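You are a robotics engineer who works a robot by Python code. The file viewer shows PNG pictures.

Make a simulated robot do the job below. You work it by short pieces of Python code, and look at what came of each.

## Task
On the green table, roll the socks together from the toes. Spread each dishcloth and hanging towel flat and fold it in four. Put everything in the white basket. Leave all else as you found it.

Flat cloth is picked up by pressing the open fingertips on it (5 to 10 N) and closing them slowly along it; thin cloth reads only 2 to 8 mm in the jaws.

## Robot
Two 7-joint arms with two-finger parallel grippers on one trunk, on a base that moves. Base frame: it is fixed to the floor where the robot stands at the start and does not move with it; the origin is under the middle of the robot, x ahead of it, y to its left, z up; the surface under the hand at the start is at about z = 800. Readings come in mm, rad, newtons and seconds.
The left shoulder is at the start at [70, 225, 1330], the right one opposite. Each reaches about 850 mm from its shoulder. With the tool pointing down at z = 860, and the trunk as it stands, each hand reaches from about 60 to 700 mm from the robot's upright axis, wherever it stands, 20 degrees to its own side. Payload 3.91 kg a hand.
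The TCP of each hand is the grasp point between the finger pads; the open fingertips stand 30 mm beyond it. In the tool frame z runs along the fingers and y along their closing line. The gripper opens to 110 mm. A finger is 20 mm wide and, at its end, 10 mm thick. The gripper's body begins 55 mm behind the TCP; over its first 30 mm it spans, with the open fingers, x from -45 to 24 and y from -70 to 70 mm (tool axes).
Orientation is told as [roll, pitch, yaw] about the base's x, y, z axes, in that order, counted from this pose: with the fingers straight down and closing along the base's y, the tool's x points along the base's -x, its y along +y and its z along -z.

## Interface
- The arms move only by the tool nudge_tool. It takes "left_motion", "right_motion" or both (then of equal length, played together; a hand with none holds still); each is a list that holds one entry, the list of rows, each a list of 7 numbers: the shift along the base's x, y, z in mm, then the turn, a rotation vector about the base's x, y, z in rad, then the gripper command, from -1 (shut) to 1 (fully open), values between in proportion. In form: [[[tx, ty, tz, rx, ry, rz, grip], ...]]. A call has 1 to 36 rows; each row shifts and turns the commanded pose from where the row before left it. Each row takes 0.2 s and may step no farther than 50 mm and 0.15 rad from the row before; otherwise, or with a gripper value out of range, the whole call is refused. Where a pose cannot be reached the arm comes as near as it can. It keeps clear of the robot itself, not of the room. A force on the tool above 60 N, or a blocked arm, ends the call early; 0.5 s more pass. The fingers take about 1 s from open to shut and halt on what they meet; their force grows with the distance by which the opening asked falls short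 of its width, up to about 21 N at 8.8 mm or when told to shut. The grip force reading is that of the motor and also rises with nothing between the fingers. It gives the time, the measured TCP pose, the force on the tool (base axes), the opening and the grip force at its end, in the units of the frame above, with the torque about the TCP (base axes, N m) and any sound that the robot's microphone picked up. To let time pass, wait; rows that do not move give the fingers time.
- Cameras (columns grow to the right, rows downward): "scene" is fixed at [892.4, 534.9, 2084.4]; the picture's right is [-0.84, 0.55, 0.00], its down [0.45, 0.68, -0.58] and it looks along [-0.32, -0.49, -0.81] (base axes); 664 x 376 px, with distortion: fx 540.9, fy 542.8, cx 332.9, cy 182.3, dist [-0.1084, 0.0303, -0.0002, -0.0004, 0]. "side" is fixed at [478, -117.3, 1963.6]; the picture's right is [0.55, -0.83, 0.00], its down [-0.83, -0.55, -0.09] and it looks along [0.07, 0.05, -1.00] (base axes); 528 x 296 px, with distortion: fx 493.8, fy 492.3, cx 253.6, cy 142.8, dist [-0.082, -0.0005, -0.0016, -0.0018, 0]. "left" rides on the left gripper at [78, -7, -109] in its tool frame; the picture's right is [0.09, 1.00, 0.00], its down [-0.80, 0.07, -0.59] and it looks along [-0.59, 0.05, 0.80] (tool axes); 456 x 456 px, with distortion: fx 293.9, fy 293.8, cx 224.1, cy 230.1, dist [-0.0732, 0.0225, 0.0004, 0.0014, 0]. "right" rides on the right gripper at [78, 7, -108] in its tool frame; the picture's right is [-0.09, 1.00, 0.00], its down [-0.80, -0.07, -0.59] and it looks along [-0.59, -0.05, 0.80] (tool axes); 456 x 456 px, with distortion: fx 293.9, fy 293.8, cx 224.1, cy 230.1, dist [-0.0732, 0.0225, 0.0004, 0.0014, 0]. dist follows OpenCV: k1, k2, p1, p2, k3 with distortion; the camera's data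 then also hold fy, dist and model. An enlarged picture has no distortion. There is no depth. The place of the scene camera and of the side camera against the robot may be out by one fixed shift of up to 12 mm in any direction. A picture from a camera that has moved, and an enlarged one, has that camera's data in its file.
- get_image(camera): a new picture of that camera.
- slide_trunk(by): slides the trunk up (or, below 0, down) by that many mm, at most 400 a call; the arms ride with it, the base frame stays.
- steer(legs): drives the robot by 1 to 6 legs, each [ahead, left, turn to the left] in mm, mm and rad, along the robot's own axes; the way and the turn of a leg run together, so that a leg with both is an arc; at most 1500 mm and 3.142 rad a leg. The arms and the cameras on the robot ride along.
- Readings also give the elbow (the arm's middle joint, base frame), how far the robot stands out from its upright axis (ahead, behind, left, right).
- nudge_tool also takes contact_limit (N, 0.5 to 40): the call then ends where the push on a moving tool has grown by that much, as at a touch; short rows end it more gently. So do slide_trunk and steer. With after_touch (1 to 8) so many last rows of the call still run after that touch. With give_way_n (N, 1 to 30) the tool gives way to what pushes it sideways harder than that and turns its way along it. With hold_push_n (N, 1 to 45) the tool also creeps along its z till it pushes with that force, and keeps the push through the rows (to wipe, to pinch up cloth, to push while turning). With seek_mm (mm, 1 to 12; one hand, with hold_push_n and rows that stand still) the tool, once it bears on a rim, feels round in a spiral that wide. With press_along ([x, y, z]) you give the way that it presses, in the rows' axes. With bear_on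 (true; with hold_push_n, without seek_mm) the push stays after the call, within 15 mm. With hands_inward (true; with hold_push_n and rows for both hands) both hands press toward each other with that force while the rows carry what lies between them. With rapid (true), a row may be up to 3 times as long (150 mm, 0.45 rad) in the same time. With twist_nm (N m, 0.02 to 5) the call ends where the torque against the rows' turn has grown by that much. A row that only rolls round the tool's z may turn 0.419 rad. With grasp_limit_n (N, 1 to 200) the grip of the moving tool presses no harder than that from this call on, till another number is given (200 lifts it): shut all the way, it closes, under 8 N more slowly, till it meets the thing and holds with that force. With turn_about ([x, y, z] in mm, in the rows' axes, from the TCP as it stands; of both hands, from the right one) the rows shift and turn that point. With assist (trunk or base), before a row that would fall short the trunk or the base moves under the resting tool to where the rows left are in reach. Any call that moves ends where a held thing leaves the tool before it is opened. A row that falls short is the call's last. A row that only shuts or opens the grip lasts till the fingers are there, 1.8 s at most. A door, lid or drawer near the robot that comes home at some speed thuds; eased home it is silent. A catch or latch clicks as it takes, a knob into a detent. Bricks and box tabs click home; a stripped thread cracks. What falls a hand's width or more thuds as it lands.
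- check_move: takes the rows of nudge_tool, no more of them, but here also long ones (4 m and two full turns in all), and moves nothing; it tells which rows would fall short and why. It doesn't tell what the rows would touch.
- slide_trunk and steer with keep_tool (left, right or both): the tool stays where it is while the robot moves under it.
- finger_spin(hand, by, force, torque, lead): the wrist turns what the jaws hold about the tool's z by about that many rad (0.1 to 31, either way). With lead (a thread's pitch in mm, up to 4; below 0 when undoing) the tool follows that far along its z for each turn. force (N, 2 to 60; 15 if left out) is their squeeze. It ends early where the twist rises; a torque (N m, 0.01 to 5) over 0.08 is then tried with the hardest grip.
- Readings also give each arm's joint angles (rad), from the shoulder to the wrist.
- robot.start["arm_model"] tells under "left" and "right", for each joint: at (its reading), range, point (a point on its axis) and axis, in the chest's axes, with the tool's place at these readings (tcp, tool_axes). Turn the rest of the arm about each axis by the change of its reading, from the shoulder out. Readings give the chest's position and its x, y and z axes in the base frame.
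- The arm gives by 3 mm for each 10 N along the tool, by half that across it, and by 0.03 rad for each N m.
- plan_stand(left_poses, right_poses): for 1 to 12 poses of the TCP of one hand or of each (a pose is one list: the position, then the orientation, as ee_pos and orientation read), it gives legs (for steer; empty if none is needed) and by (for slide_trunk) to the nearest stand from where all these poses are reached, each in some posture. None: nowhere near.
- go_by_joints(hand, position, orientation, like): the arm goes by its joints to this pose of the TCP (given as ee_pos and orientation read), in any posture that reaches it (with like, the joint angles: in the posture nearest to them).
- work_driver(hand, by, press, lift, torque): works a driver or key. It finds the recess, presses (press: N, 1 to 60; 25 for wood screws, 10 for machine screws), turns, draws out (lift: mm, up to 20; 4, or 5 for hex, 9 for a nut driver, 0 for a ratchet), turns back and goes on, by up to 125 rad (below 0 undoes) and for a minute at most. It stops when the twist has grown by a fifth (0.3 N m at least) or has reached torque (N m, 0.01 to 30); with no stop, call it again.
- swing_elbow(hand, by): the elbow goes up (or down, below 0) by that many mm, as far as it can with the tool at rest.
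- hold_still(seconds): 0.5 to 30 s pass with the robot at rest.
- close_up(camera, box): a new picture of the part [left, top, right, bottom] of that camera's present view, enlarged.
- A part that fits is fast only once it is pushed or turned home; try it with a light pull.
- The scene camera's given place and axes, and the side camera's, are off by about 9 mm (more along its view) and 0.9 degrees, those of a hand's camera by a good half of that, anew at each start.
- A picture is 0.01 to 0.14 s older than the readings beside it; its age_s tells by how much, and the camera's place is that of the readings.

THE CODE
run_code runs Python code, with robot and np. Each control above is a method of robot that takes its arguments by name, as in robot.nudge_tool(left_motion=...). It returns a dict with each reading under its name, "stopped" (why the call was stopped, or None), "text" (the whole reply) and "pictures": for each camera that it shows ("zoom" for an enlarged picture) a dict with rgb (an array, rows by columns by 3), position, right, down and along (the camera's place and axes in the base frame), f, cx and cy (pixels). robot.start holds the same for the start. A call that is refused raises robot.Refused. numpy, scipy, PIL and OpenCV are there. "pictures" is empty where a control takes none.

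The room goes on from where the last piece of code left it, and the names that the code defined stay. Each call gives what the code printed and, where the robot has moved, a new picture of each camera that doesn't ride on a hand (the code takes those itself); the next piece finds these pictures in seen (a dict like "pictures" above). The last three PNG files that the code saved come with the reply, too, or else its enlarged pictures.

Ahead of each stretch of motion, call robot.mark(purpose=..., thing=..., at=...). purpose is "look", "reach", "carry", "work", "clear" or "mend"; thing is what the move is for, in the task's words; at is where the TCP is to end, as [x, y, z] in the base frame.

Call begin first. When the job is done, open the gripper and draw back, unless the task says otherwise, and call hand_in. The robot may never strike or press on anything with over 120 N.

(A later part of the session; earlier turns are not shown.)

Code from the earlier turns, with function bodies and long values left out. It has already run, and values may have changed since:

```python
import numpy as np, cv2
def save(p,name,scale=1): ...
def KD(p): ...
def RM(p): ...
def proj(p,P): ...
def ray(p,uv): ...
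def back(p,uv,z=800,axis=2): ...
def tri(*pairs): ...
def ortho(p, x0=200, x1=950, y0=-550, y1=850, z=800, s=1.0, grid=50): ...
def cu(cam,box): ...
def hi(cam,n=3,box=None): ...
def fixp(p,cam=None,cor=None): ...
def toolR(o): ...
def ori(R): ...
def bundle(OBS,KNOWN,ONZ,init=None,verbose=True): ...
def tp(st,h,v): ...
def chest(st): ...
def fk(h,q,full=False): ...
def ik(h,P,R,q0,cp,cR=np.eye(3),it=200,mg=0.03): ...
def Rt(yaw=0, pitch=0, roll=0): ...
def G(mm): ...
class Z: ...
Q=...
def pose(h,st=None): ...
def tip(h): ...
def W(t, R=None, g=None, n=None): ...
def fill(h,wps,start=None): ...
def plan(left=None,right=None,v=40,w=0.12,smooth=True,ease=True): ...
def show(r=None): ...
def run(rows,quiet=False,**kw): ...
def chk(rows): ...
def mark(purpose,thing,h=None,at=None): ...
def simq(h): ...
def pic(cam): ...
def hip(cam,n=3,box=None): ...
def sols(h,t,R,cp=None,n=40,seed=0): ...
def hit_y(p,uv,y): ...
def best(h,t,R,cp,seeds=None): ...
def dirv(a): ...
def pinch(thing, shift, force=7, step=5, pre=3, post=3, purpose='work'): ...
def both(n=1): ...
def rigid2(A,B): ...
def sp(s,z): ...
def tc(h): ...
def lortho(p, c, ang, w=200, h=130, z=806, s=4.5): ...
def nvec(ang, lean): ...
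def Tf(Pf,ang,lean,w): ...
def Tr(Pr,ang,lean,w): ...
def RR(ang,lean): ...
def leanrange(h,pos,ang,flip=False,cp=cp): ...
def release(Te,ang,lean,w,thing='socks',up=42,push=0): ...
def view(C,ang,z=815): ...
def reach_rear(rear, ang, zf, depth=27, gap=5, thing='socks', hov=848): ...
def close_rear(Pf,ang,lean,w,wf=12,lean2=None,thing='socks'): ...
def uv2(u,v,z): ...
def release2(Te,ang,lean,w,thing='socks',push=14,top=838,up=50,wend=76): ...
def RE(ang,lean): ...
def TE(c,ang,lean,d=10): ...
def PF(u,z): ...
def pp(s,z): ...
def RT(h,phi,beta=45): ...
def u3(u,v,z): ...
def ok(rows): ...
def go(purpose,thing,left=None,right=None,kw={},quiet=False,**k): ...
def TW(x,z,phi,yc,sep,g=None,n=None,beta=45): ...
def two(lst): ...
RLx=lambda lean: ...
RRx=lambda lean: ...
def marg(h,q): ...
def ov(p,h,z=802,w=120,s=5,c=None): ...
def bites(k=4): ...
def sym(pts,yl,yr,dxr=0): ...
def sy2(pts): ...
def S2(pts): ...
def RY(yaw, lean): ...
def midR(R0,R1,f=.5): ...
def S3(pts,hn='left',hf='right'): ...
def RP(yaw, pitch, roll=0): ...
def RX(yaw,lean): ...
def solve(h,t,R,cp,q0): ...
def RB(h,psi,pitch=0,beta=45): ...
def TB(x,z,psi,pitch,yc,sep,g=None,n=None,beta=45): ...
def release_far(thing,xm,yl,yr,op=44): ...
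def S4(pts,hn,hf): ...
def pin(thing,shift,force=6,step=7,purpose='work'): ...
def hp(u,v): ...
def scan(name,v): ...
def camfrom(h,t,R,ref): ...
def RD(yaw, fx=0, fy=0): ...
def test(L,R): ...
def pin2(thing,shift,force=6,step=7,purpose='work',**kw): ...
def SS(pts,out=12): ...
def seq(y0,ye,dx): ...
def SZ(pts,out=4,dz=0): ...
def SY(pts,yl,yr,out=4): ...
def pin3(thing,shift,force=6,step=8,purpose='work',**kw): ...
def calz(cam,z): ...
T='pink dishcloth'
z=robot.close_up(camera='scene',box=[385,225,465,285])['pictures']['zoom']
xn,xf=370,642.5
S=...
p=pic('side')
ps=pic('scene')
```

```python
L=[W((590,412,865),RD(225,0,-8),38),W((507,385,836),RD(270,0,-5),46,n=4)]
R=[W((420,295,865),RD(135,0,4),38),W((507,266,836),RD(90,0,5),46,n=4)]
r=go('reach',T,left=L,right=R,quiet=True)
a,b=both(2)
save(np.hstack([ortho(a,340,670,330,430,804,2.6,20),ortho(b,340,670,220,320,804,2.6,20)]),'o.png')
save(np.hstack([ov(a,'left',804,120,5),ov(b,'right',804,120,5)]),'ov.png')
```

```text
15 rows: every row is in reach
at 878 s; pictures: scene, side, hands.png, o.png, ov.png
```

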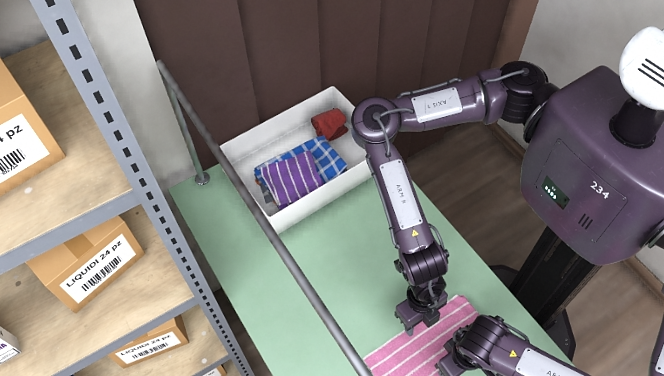

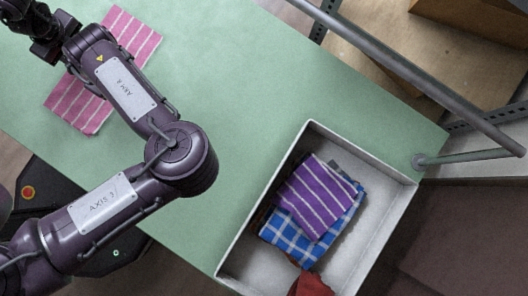

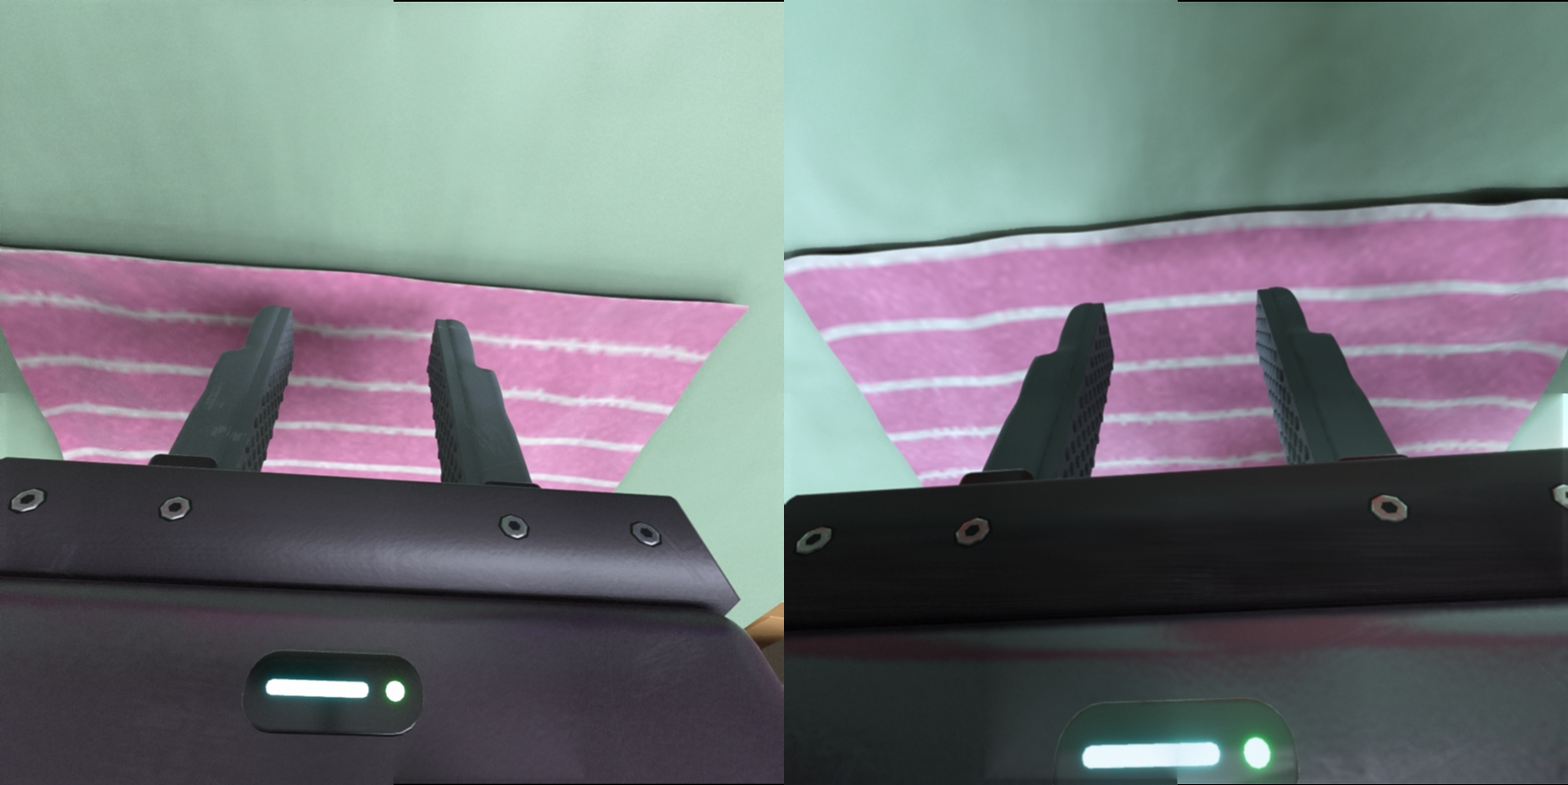

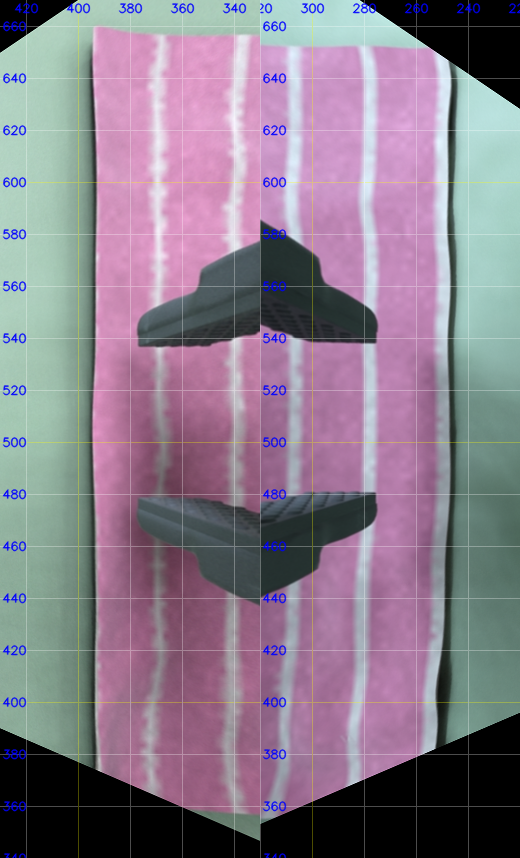

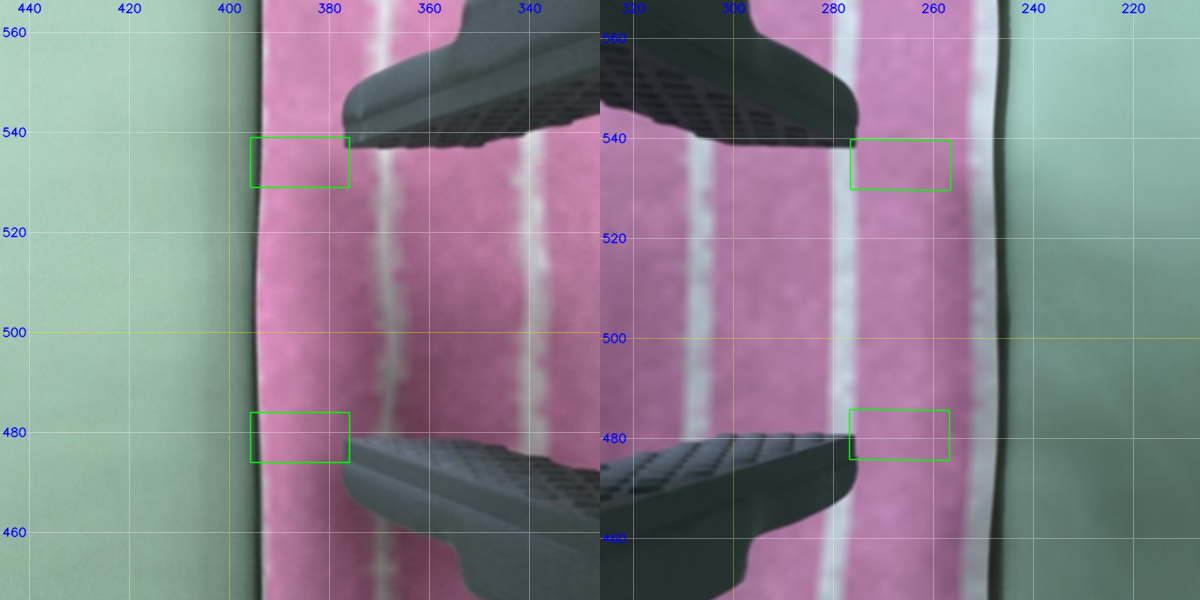

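```python
go('reach',T,left=[W((509,385,803),RD(270,0,-4),46,n=4)],right=[W((506,265,803),RD(90,0,4),46,n=4)],quiet=True)
r=pin3(T,{'left':(0,0,0),'right':(0,0,0)},force=6,step=8)
a,b=both(2)
```

```text
5 rows: every row is in reach
pinch 888.1 [('left', array([509.6, 384.8, 803.2]), 7.3, 9.8, [2.0, 0.0, 6.1]), ('right', array([505.8, 265.6, 803. ]), 4.1, 7.8, [1.6, 0.0, 5.7])] None
at 888 s; pictures: scene, side, hands.png
```

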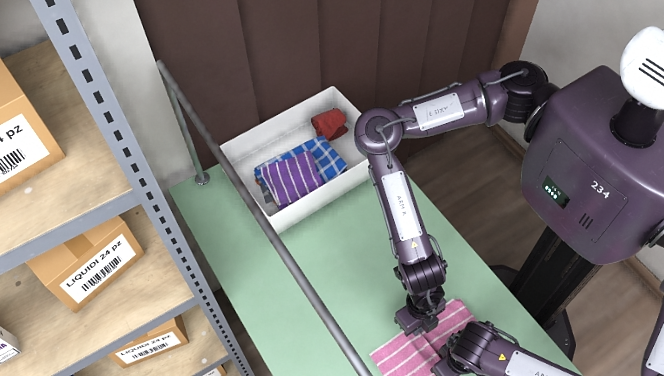

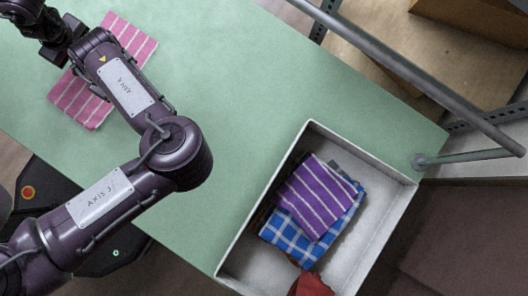

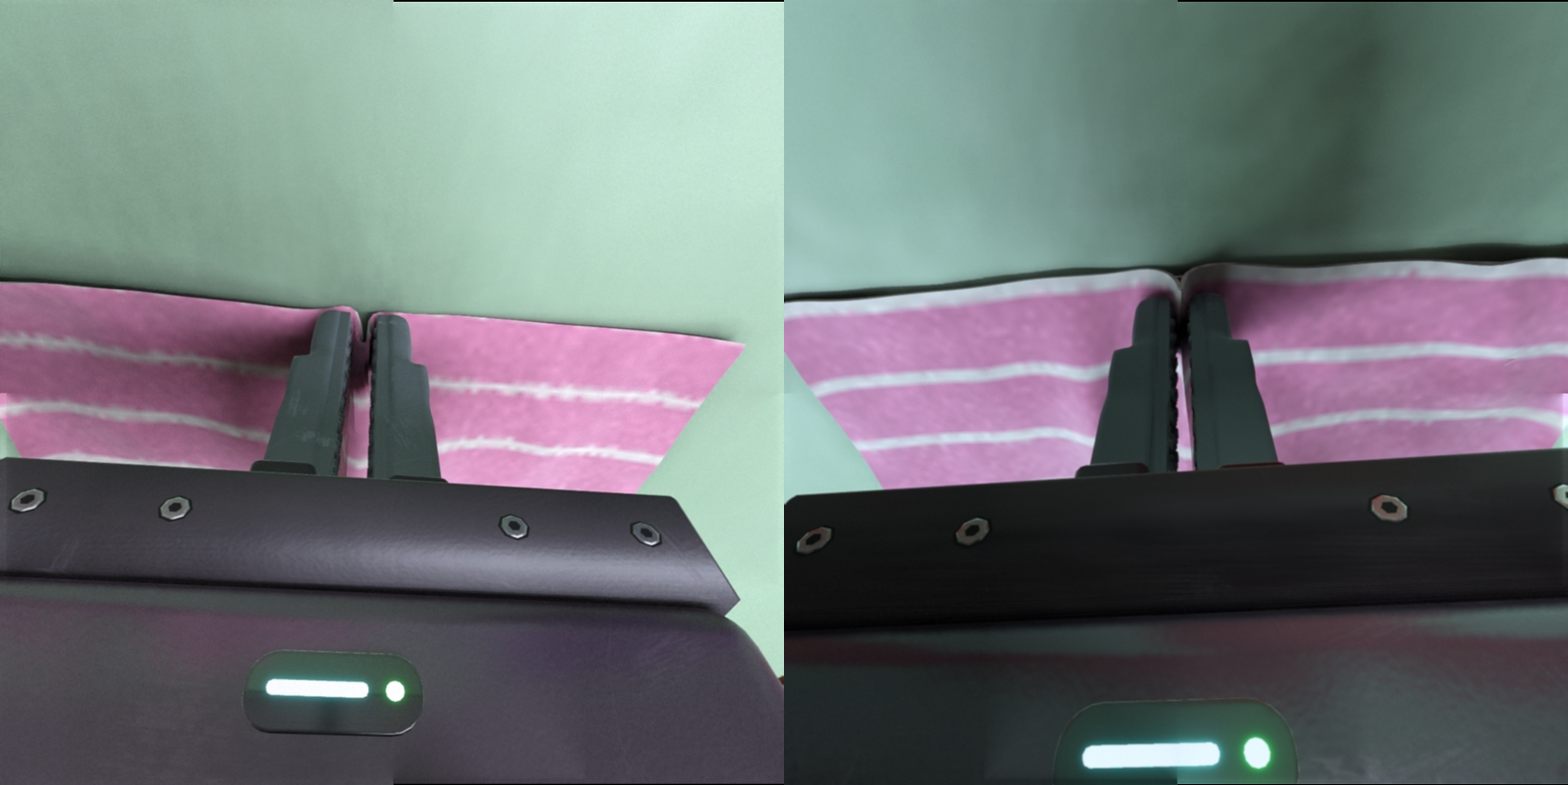

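```python
r=go('work',T,**SS([(510,507,385,265.5,850,0,0,4)],4))
a,b=both(2)
```

```text
5 rows: every row is in reach
t 889.5 stopped: None
  L tip [510.  384.9 848.7] rpy [ -0.1  -3.7 -90. ] F [2.1, -1.6, -0.7] open 4.9 gf 5.2 q [ 1.38  0.49 -1.77  1.78 -1.26 -0.2   1.26] el [436.0, 672.0, 1215.0]
  R tip [507.1 265.1 847.2] rpy [ 0.3 -3.7 90. ] F [3.0, 0.4, -0.5] open 2.7 gf 4.8 q [ 1.52  0.44 -1.95  1.8  -1.13 -0.11  1.34] el [447.0, -13.0, 1249.0]
   left joints allow a turn about the tool's z of: [4.538, -1.745] | right joints allow a turn about the tool's z of: [1.745, -4.538]
at 890 s; pictures: scene, side, hands.png
```

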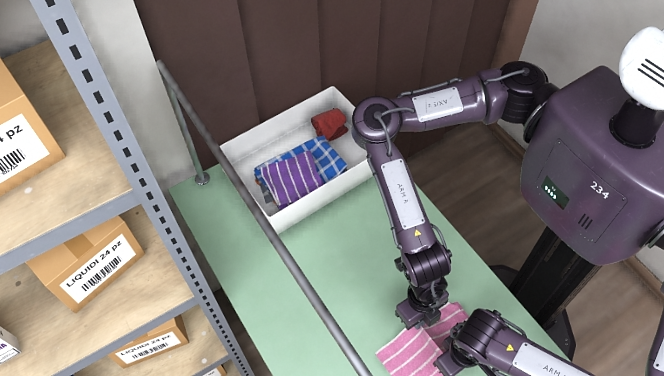

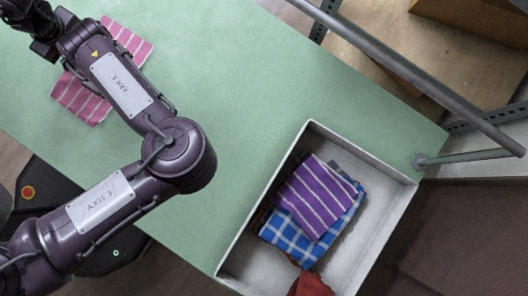

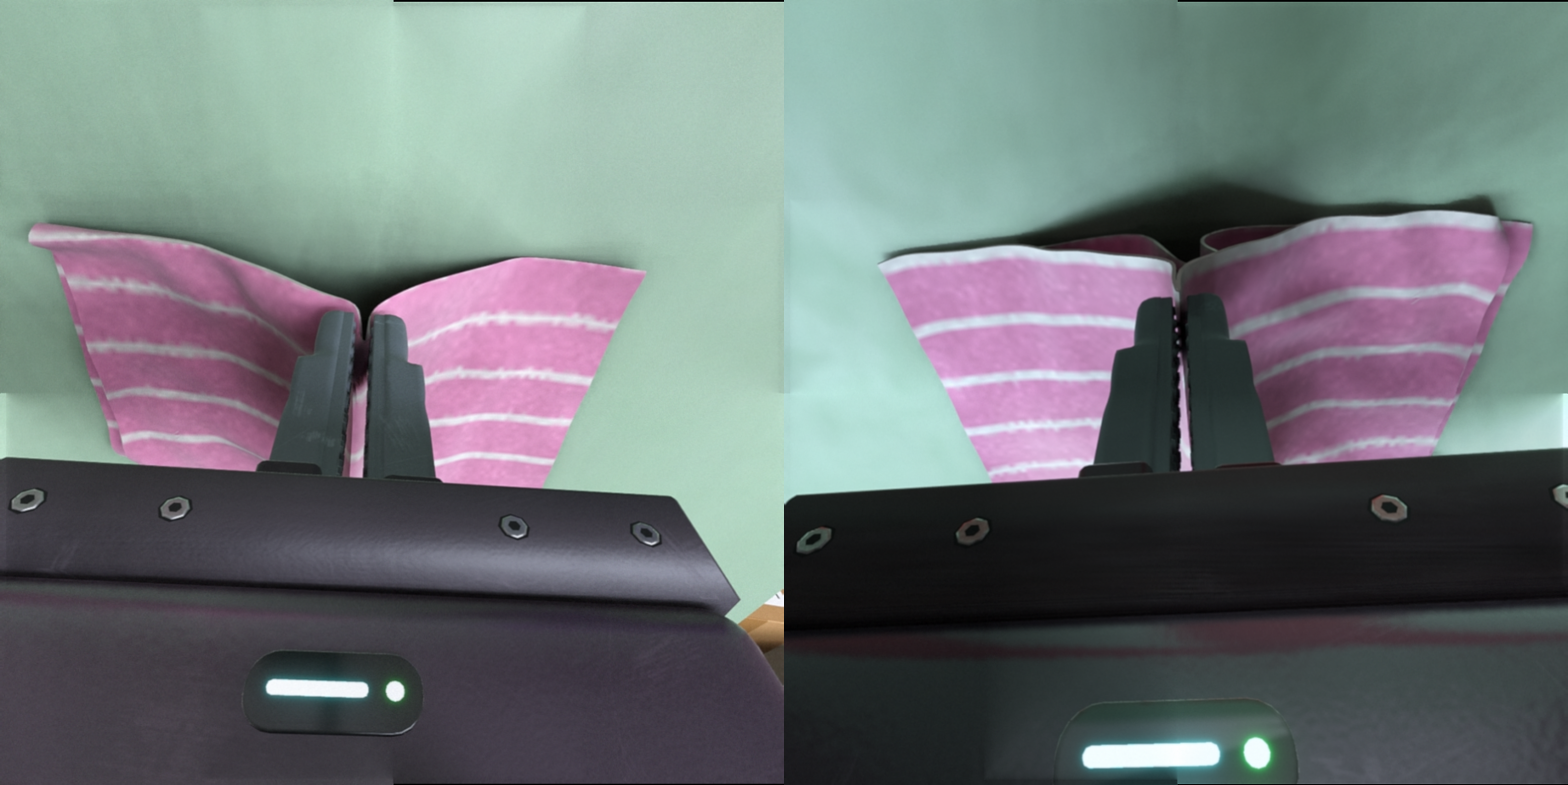

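```python
L=[W((510,385,836),RD(270,0,-4),0,n=3),W((510,385,808),RD(270,0,-4),0,n=4)]
R=[W((506,266,836),RD(90,0,4),32,n=3),W((505,267,805),RD(90,0,4),32,n=4)]
r=go('mend',T,left=L,right=R,quiet=True)
a,b=both(2)
```

```text
8 rows: every row is in reach
at 892 s; pictures: scene, side, hands.png
```

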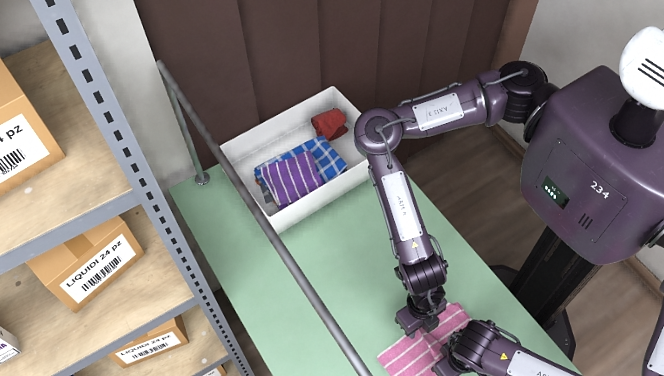

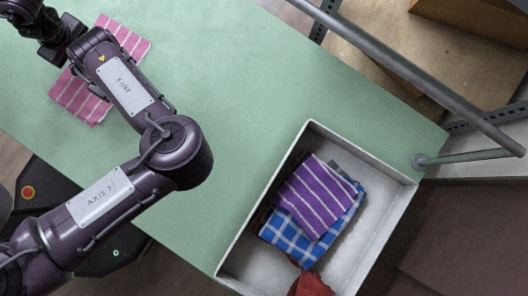

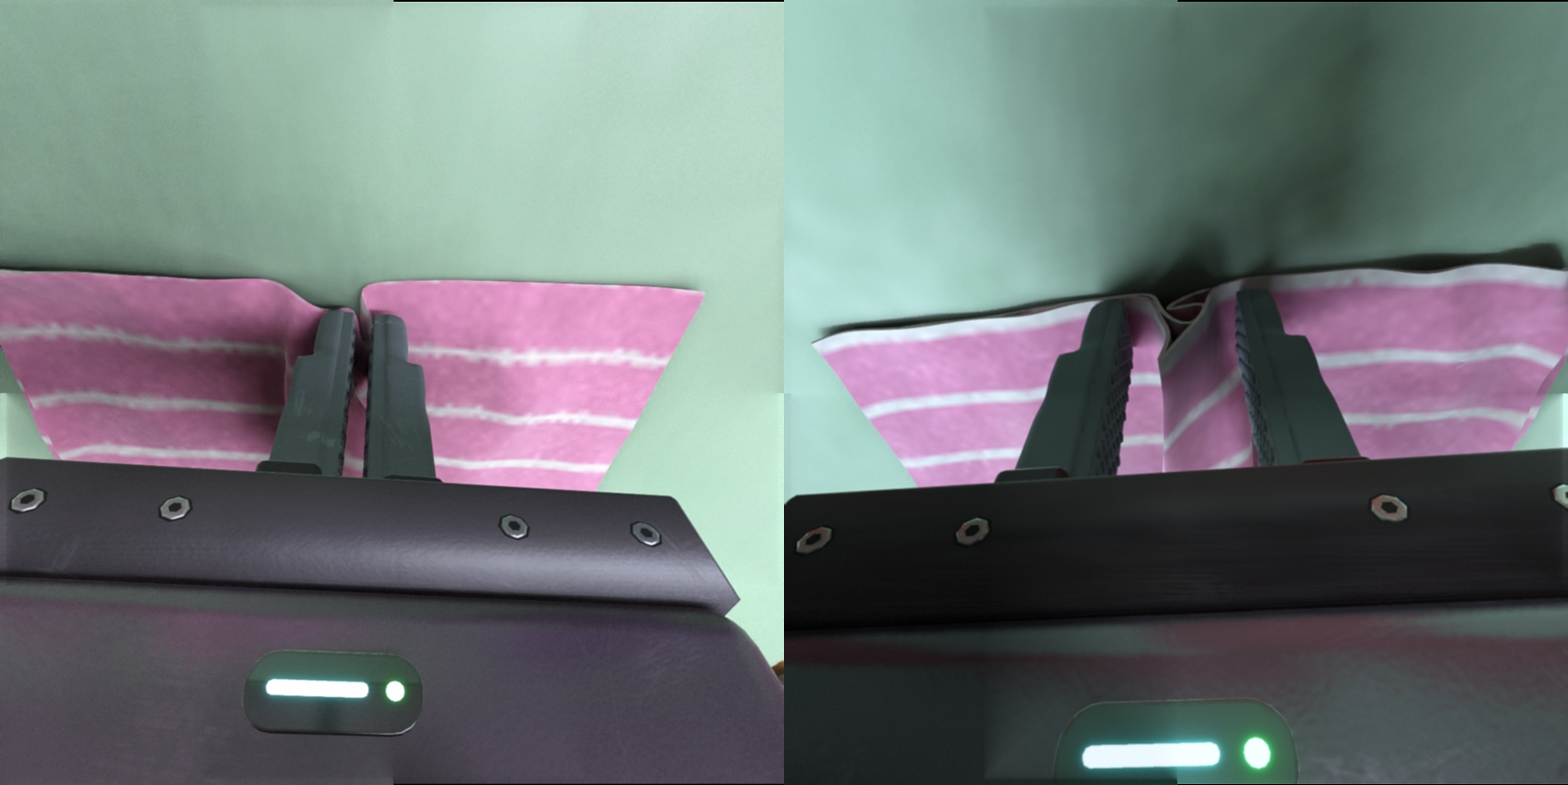

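```python
mark('mend',T,at=pose('right')[0])
r=run({'right':[[1,0,-2,0,0,0,G(17)],[1,0,0,0,0,0,-1],[0,0,0,0,0,0,-1],[0,0,0,0,0,0,-1],[0,0,0,0,0,0,-1]]},quiet=True)
print(r['t'],[(h,r[h+'_opening'],r[h+'_grasp_force'],r[h+'_ft_force']) for h in ('left','right')],r['stopped'])
a,b=both(2)
```

```text
894.1 [('left', 5.1, 4.8, [2.4, -0.7, 4.3]), ('right', 8.9, 20.8, [0.2, 0.0, 1.7])] None
at 894 s; pictures: scene, side, hands.png
```

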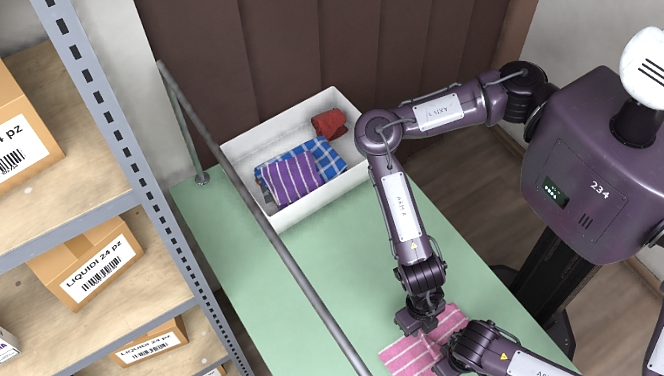

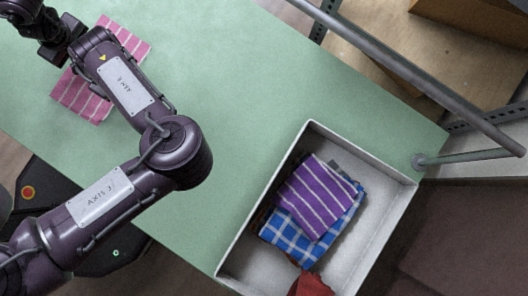

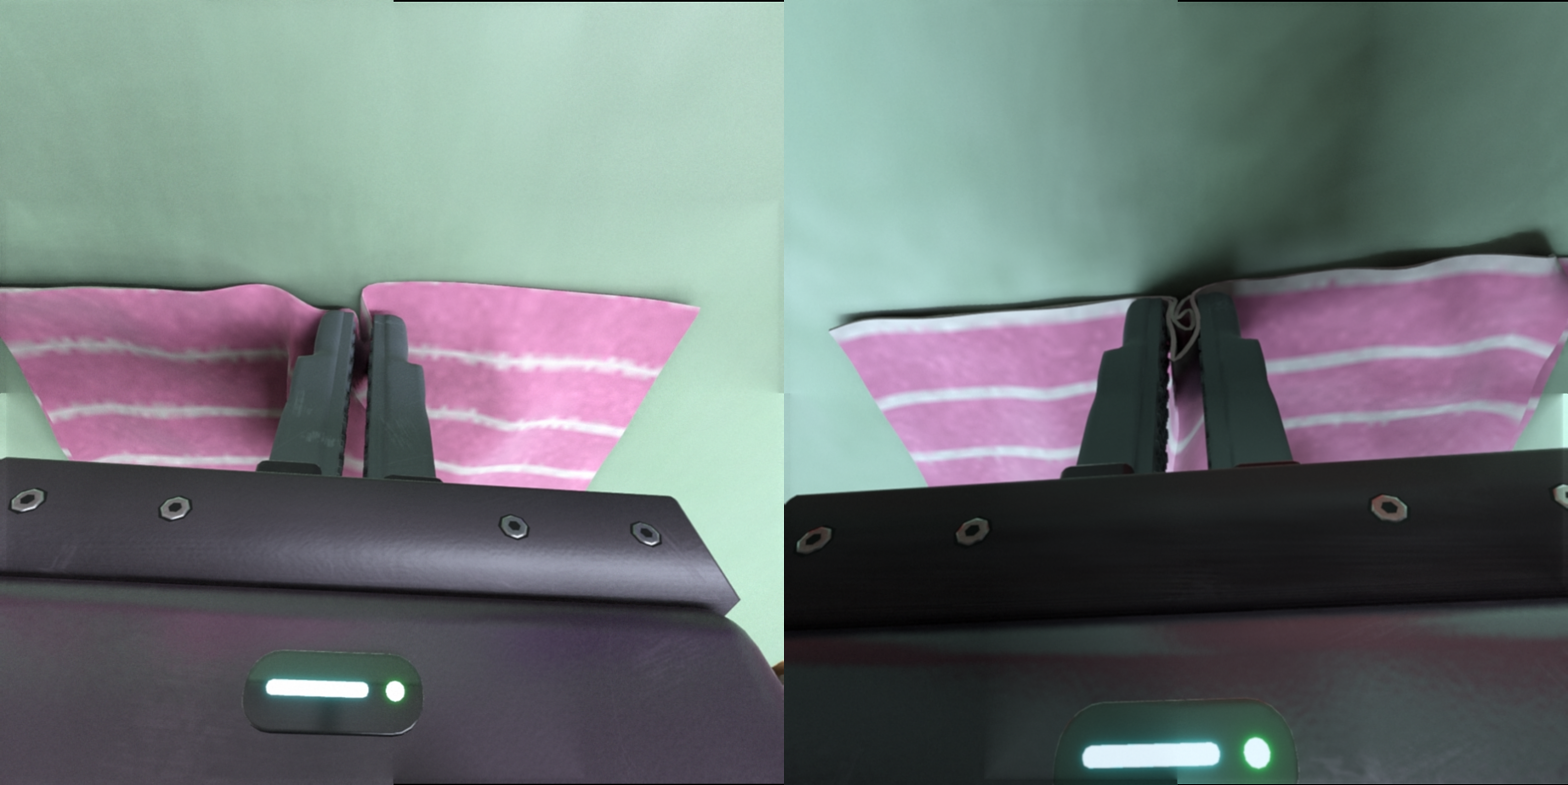

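```python
r=go('work',T,**SZ([(511,385,267,858,0,0,3),(542,385,267,915,0,0,2),(590,385,267,948,0,0,3)],4,9))
a,b=both(2)
zz=robot.close_up(camera='scene',box=[340,270,480,376])['pictures']['zoom'];save(zz,'z1.png',1.6)
```

```text
9 rows: every row is in reach
t 896.4 stopped: None
  L tip [590.6 384.7 946.8] rpy [  0.2  -3.9 -90. ] F [0.7, 0.7, 0.2] open 4.9 gf 5.5 q [ 1.77  0.4  -1.92  1.63 -1.22  0.18  1.24] el [447.0, 646.0, 1319.0]
  R tip [590.2 267.3 939. ] rpy [-0.3 -3.9 90.1] F [1.5, -0.1, 0.6] open 8.9 gf 20.7 q [ 1.75  0.37 -1.92  1.61 -1.21  0.17  1.24] el [450.0, 5.0, 1314.0]
   left joints allow a turn about the tool's z of: [4.538, -1.745] | right joints allow a turn about the tool's z of: [1.745, -4.538]
at 898 s; pictures: scene, side, hands.png, z1.png
```

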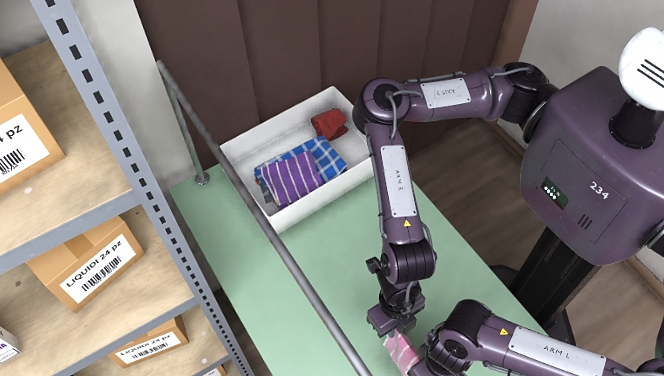

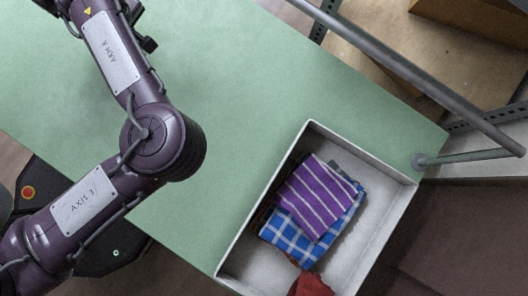

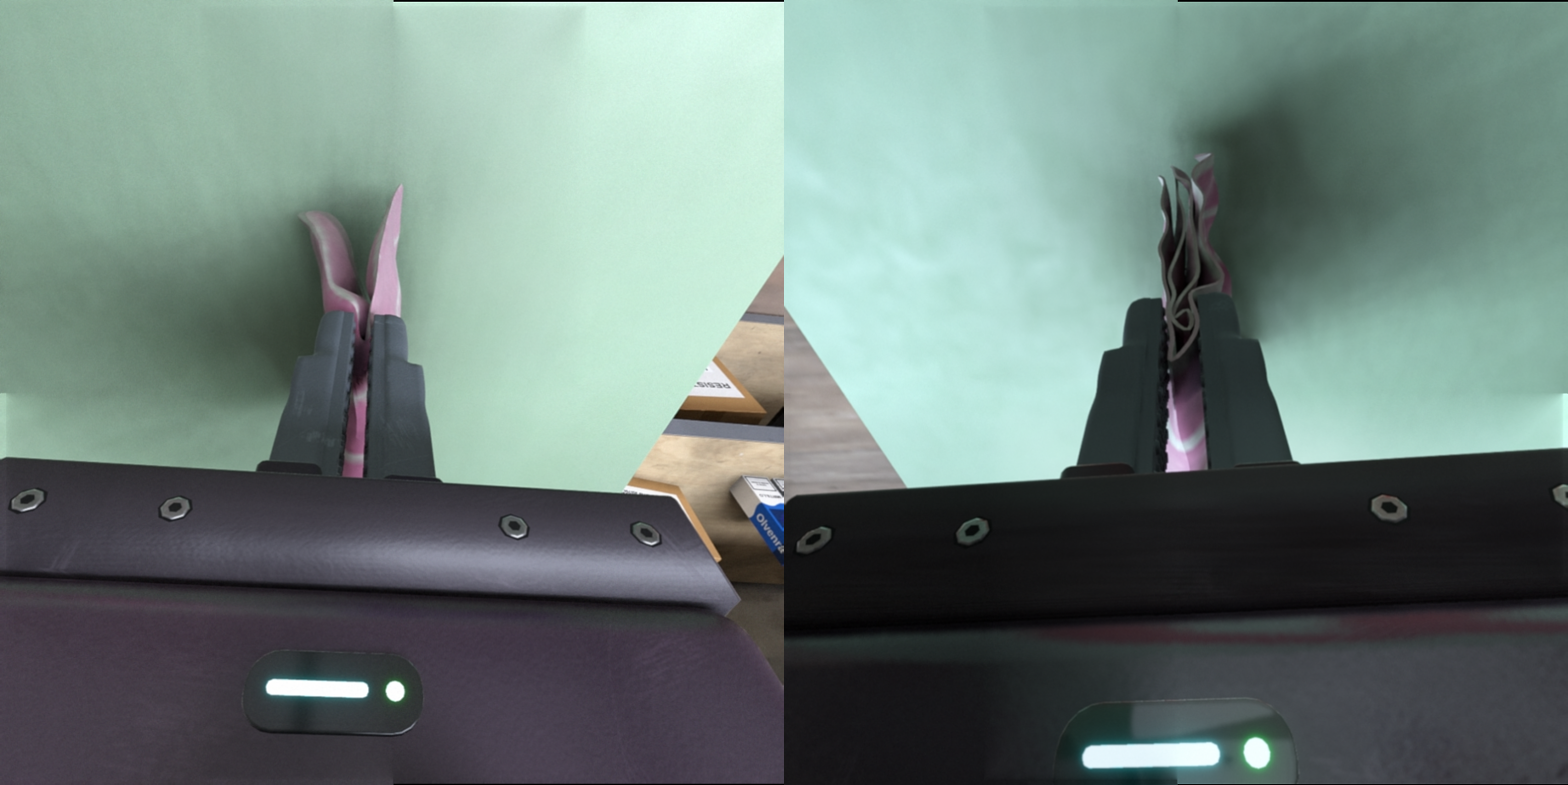

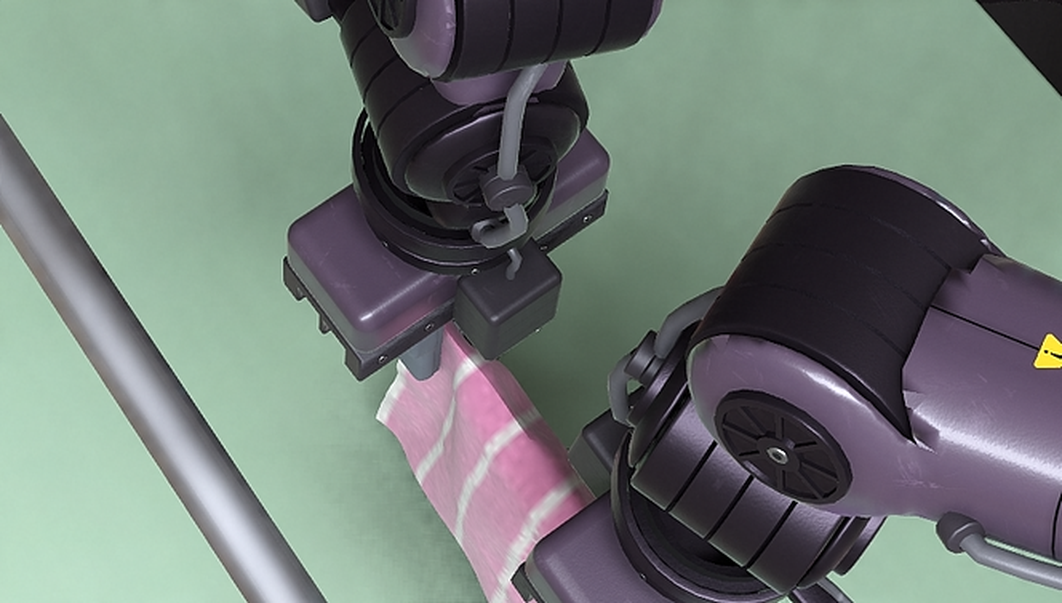

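```python
r=go('work',T,**SY([(560,935,16,3,8,0,2),(512,908,30,5,7,0,2),(460,857,32,6,6,0,2),(415,828,30,7,4,0,2),(393,819,28,8,2,0,3)],385,267),v=40,w=.14)
a,b=both(2)
zz=robot.close_up(camera='scene',box=[380,270,520,376])['pictures']['zoom'];save(zz,'z1.png',1.6)
```

```text
12 rows: every row is in reach
t 900.8 stopped: None
  L tip [392.7 386.  818.6] rpy [ 28.   -3.9 -91. ] F [1.6, 0.0, 2.1] open 4.9 gf 5.2 q [ 1.36  0.21 -2.22  2.2  -1.29 -1.04  2.07] el [455.0, 594.0, 1196.0]
  R tip [400.9 266.1 816.1] rpy [-27.9  -4.   91. ] F [2.8, -2.4, -0.4] open 8.6 gf 21.0 q [ 1.36  0.21 -2.21  2.17 -1.25 -1.02  2.01] el [456.0, 51.0, 1197.0]
   left joints allow a turn about the tool's z of: [1.92, -5.061] | right joints allow a turn about the tool's z of: [5.061, -0.175]
at 901 s; pictures: scene, side, hands.png, z1.png
```

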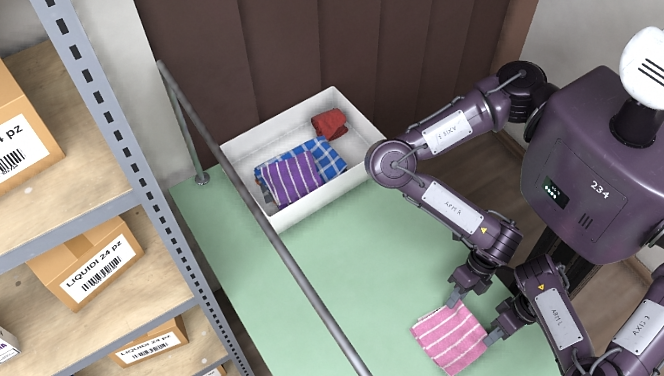

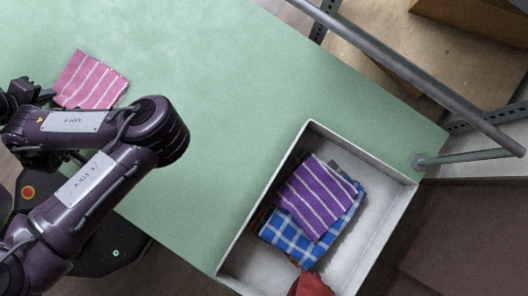

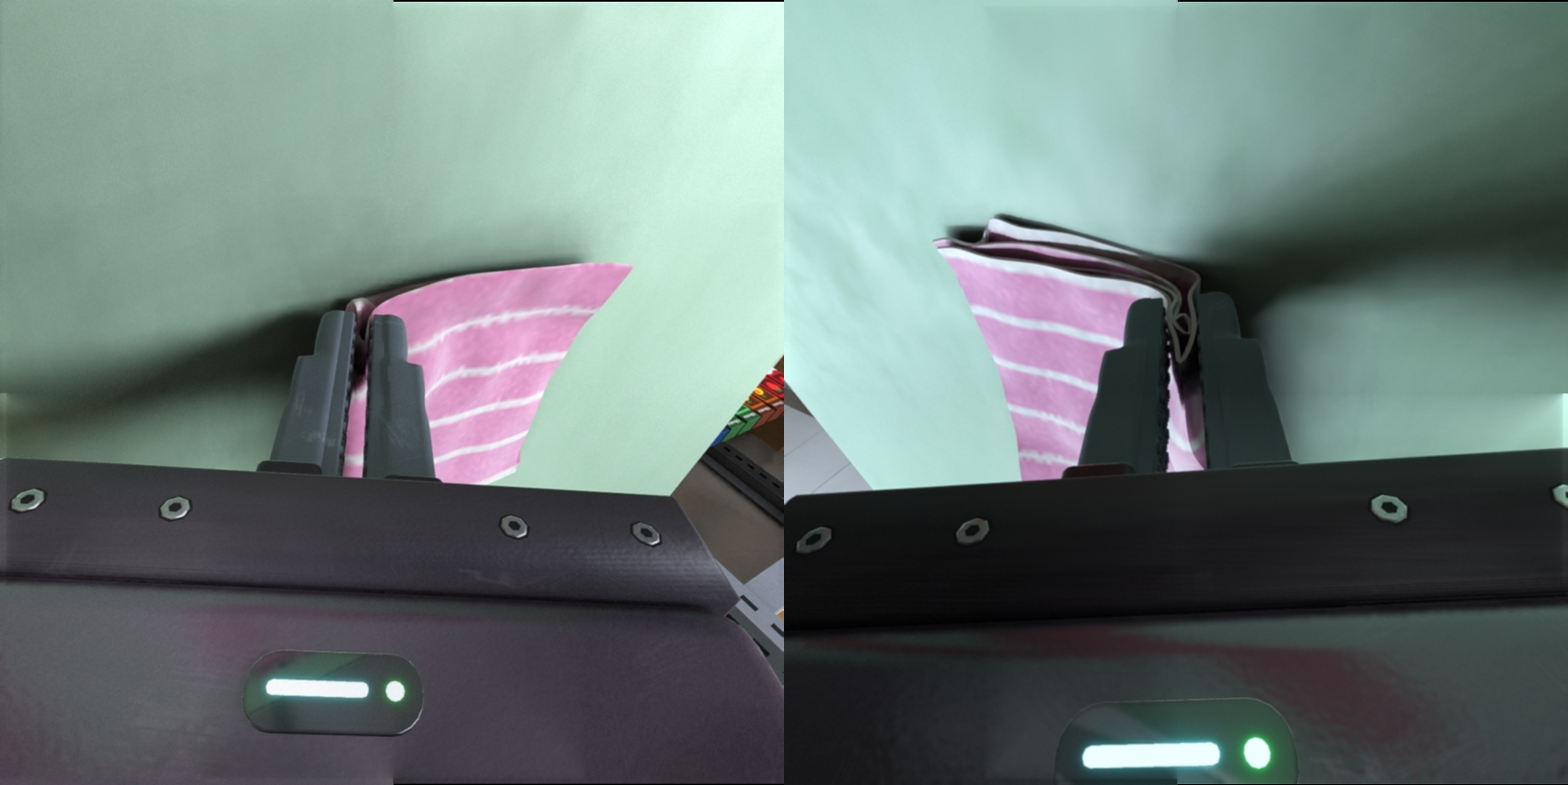

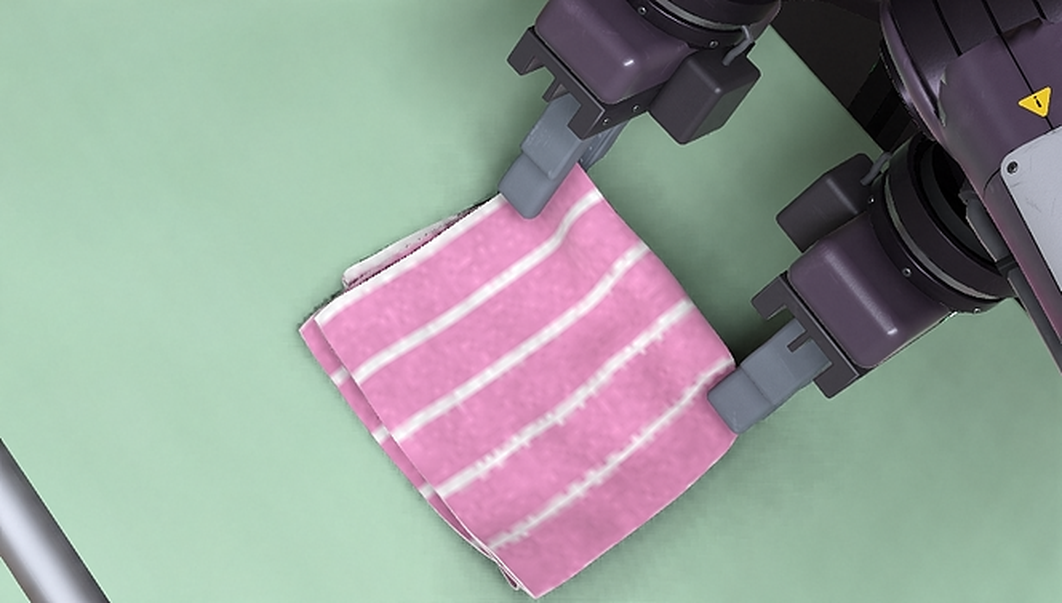

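```python
import inspect
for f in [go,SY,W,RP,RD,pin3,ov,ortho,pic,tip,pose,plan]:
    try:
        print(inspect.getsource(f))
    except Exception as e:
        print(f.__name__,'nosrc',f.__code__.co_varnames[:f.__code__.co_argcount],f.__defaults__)
print(T,tip('left'),tip('right'),Q.g)
```

```text
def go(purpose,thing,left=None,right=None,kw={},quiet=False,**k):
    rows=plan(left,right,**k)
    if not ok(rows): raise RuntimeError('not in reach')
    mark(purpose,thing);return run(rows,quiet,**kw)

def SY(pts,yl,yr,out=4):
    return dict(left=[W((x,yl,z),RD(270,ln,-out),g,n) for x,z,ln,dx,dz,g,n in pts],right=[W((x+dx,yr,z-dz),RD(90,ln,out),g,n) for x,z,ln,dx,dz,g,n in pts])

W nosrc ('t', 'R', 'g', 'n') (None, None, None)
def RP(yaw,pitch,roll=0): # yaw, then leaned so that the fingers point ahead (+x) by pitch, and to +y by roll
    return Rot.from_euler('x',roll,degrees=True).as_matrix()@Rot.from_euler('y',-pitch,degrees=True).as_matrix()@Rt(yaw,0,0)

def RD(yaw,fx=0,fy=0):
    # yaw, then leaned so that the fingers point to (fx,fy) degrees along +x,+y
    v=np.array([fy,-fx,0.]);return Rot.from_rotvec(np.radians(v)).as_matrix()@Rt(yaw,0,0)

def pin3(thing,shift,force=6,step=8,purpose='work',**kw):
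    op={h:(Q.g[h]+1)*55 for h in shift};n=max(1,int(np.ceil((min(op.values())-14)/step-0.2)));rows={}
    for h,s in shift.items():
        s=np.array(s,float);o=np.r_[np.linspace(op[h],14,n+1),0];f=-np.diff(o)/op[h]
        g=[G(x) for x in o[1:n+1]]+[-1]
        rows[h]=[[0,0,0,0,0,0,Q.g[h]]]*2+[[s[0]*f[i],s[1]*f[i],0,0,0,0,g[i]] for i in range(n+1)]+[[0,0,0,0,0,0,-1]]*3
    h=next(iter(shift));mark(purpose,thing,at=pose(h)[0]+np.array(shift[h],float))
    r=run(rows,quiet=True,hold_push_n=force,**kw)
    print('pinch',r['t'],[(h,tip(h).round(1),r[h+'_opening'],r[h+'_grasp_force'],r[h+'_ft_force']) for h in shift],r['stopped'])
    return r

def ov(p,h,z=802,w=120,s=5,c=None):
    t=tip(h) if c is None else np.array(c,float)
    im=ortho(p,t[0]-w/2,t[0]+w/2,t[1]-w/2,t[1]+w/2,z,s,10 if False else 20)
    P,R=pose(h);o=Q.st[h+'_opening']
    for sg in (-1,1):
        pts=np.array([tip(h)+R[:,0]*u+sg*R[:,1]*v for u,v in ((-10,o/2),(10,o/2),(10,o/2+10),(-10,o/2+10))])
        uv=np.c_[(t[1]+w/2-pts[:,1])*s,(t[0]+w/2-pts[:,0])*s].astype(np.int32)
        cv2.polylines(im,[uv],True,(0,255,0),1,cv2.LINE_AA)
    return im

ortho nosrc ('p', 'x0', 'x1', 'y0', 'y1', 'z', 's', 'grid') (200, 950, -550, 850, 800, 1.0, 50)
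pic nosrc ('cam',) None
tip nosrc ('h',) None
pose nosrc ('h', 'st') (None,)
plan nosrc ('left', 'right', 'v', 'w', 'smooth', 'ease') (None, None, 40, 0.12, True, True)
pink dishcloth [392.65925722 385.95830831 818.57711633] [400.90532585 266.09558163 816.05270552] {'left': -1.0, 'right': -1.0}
at 901 s; pictures: none, as the robot has not moved
```

```python
r=go('clear',T,**SY([(382,821,26,7,1,28,4),(372,832,20,5,0,32,2),(374,858,12,4,0,36,2)],385,267))
a=ortho(pic('scene'),320,580,190,450,803,3,20)
b=ortho(pic('side'),320,580,190,450,803,3,20)
save(np.hstack([a,b]),'a.png') if True else None
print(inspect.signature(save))
```

```text
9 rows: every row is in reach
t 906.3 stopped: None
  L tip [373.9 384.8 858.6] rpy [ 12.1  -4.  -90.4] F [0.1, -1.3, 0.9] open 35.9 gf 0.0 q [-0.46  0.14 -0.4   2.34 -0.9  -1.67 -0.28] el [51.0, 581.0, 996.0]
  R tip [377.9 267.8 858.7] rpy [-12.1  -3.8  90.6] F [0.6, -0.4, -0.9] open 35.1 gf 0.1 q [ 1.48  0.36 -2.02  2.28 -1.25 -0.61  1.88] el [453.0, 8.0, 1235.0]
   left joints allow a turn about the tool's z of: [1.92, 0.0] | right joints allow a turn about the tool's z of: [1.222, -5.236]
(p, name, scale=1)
at 906 s; pictures: scene, side, a.png
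```

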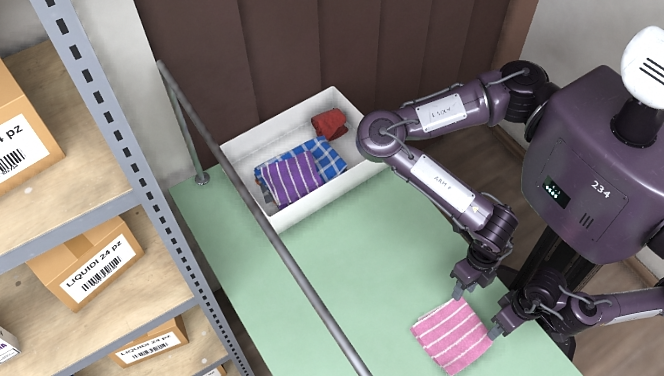

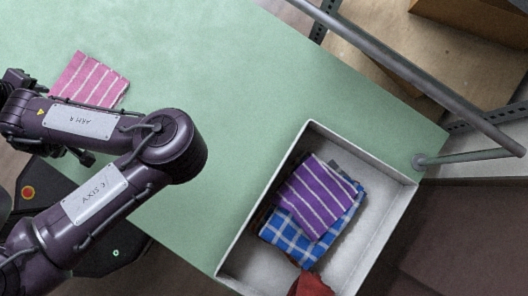

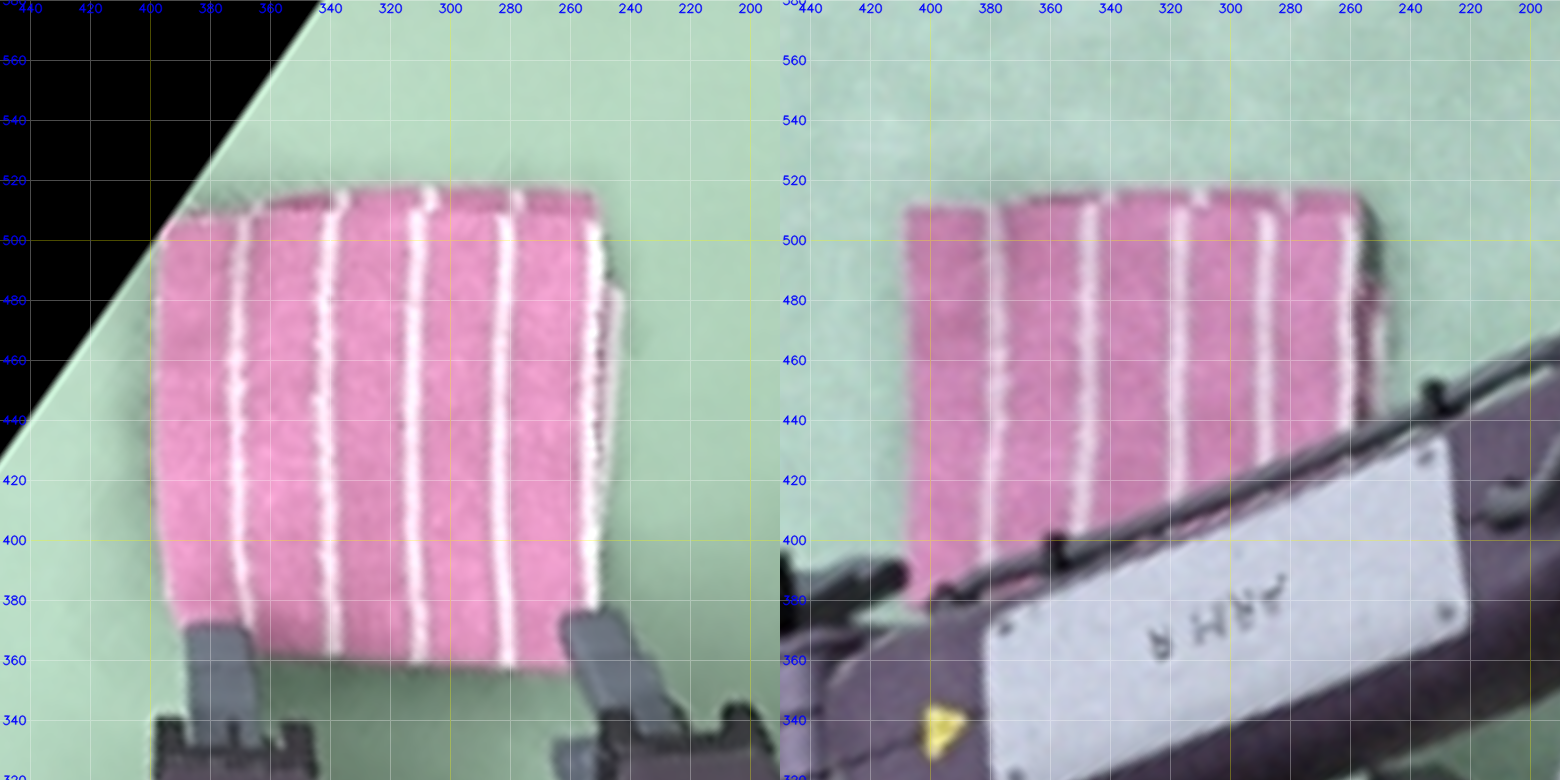

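```python
z=robot.close_up(camera='scene',box=[390,270,520,376])['pictures']['zoom']
save(z,'z.png')
pl=pic('left');pr=pic('right')
save(np.hstack([pl['rgb'],pr['rgb']]),'h.png',1.6)
```

```text
at 906 s; pictures: z.png, h.png
```

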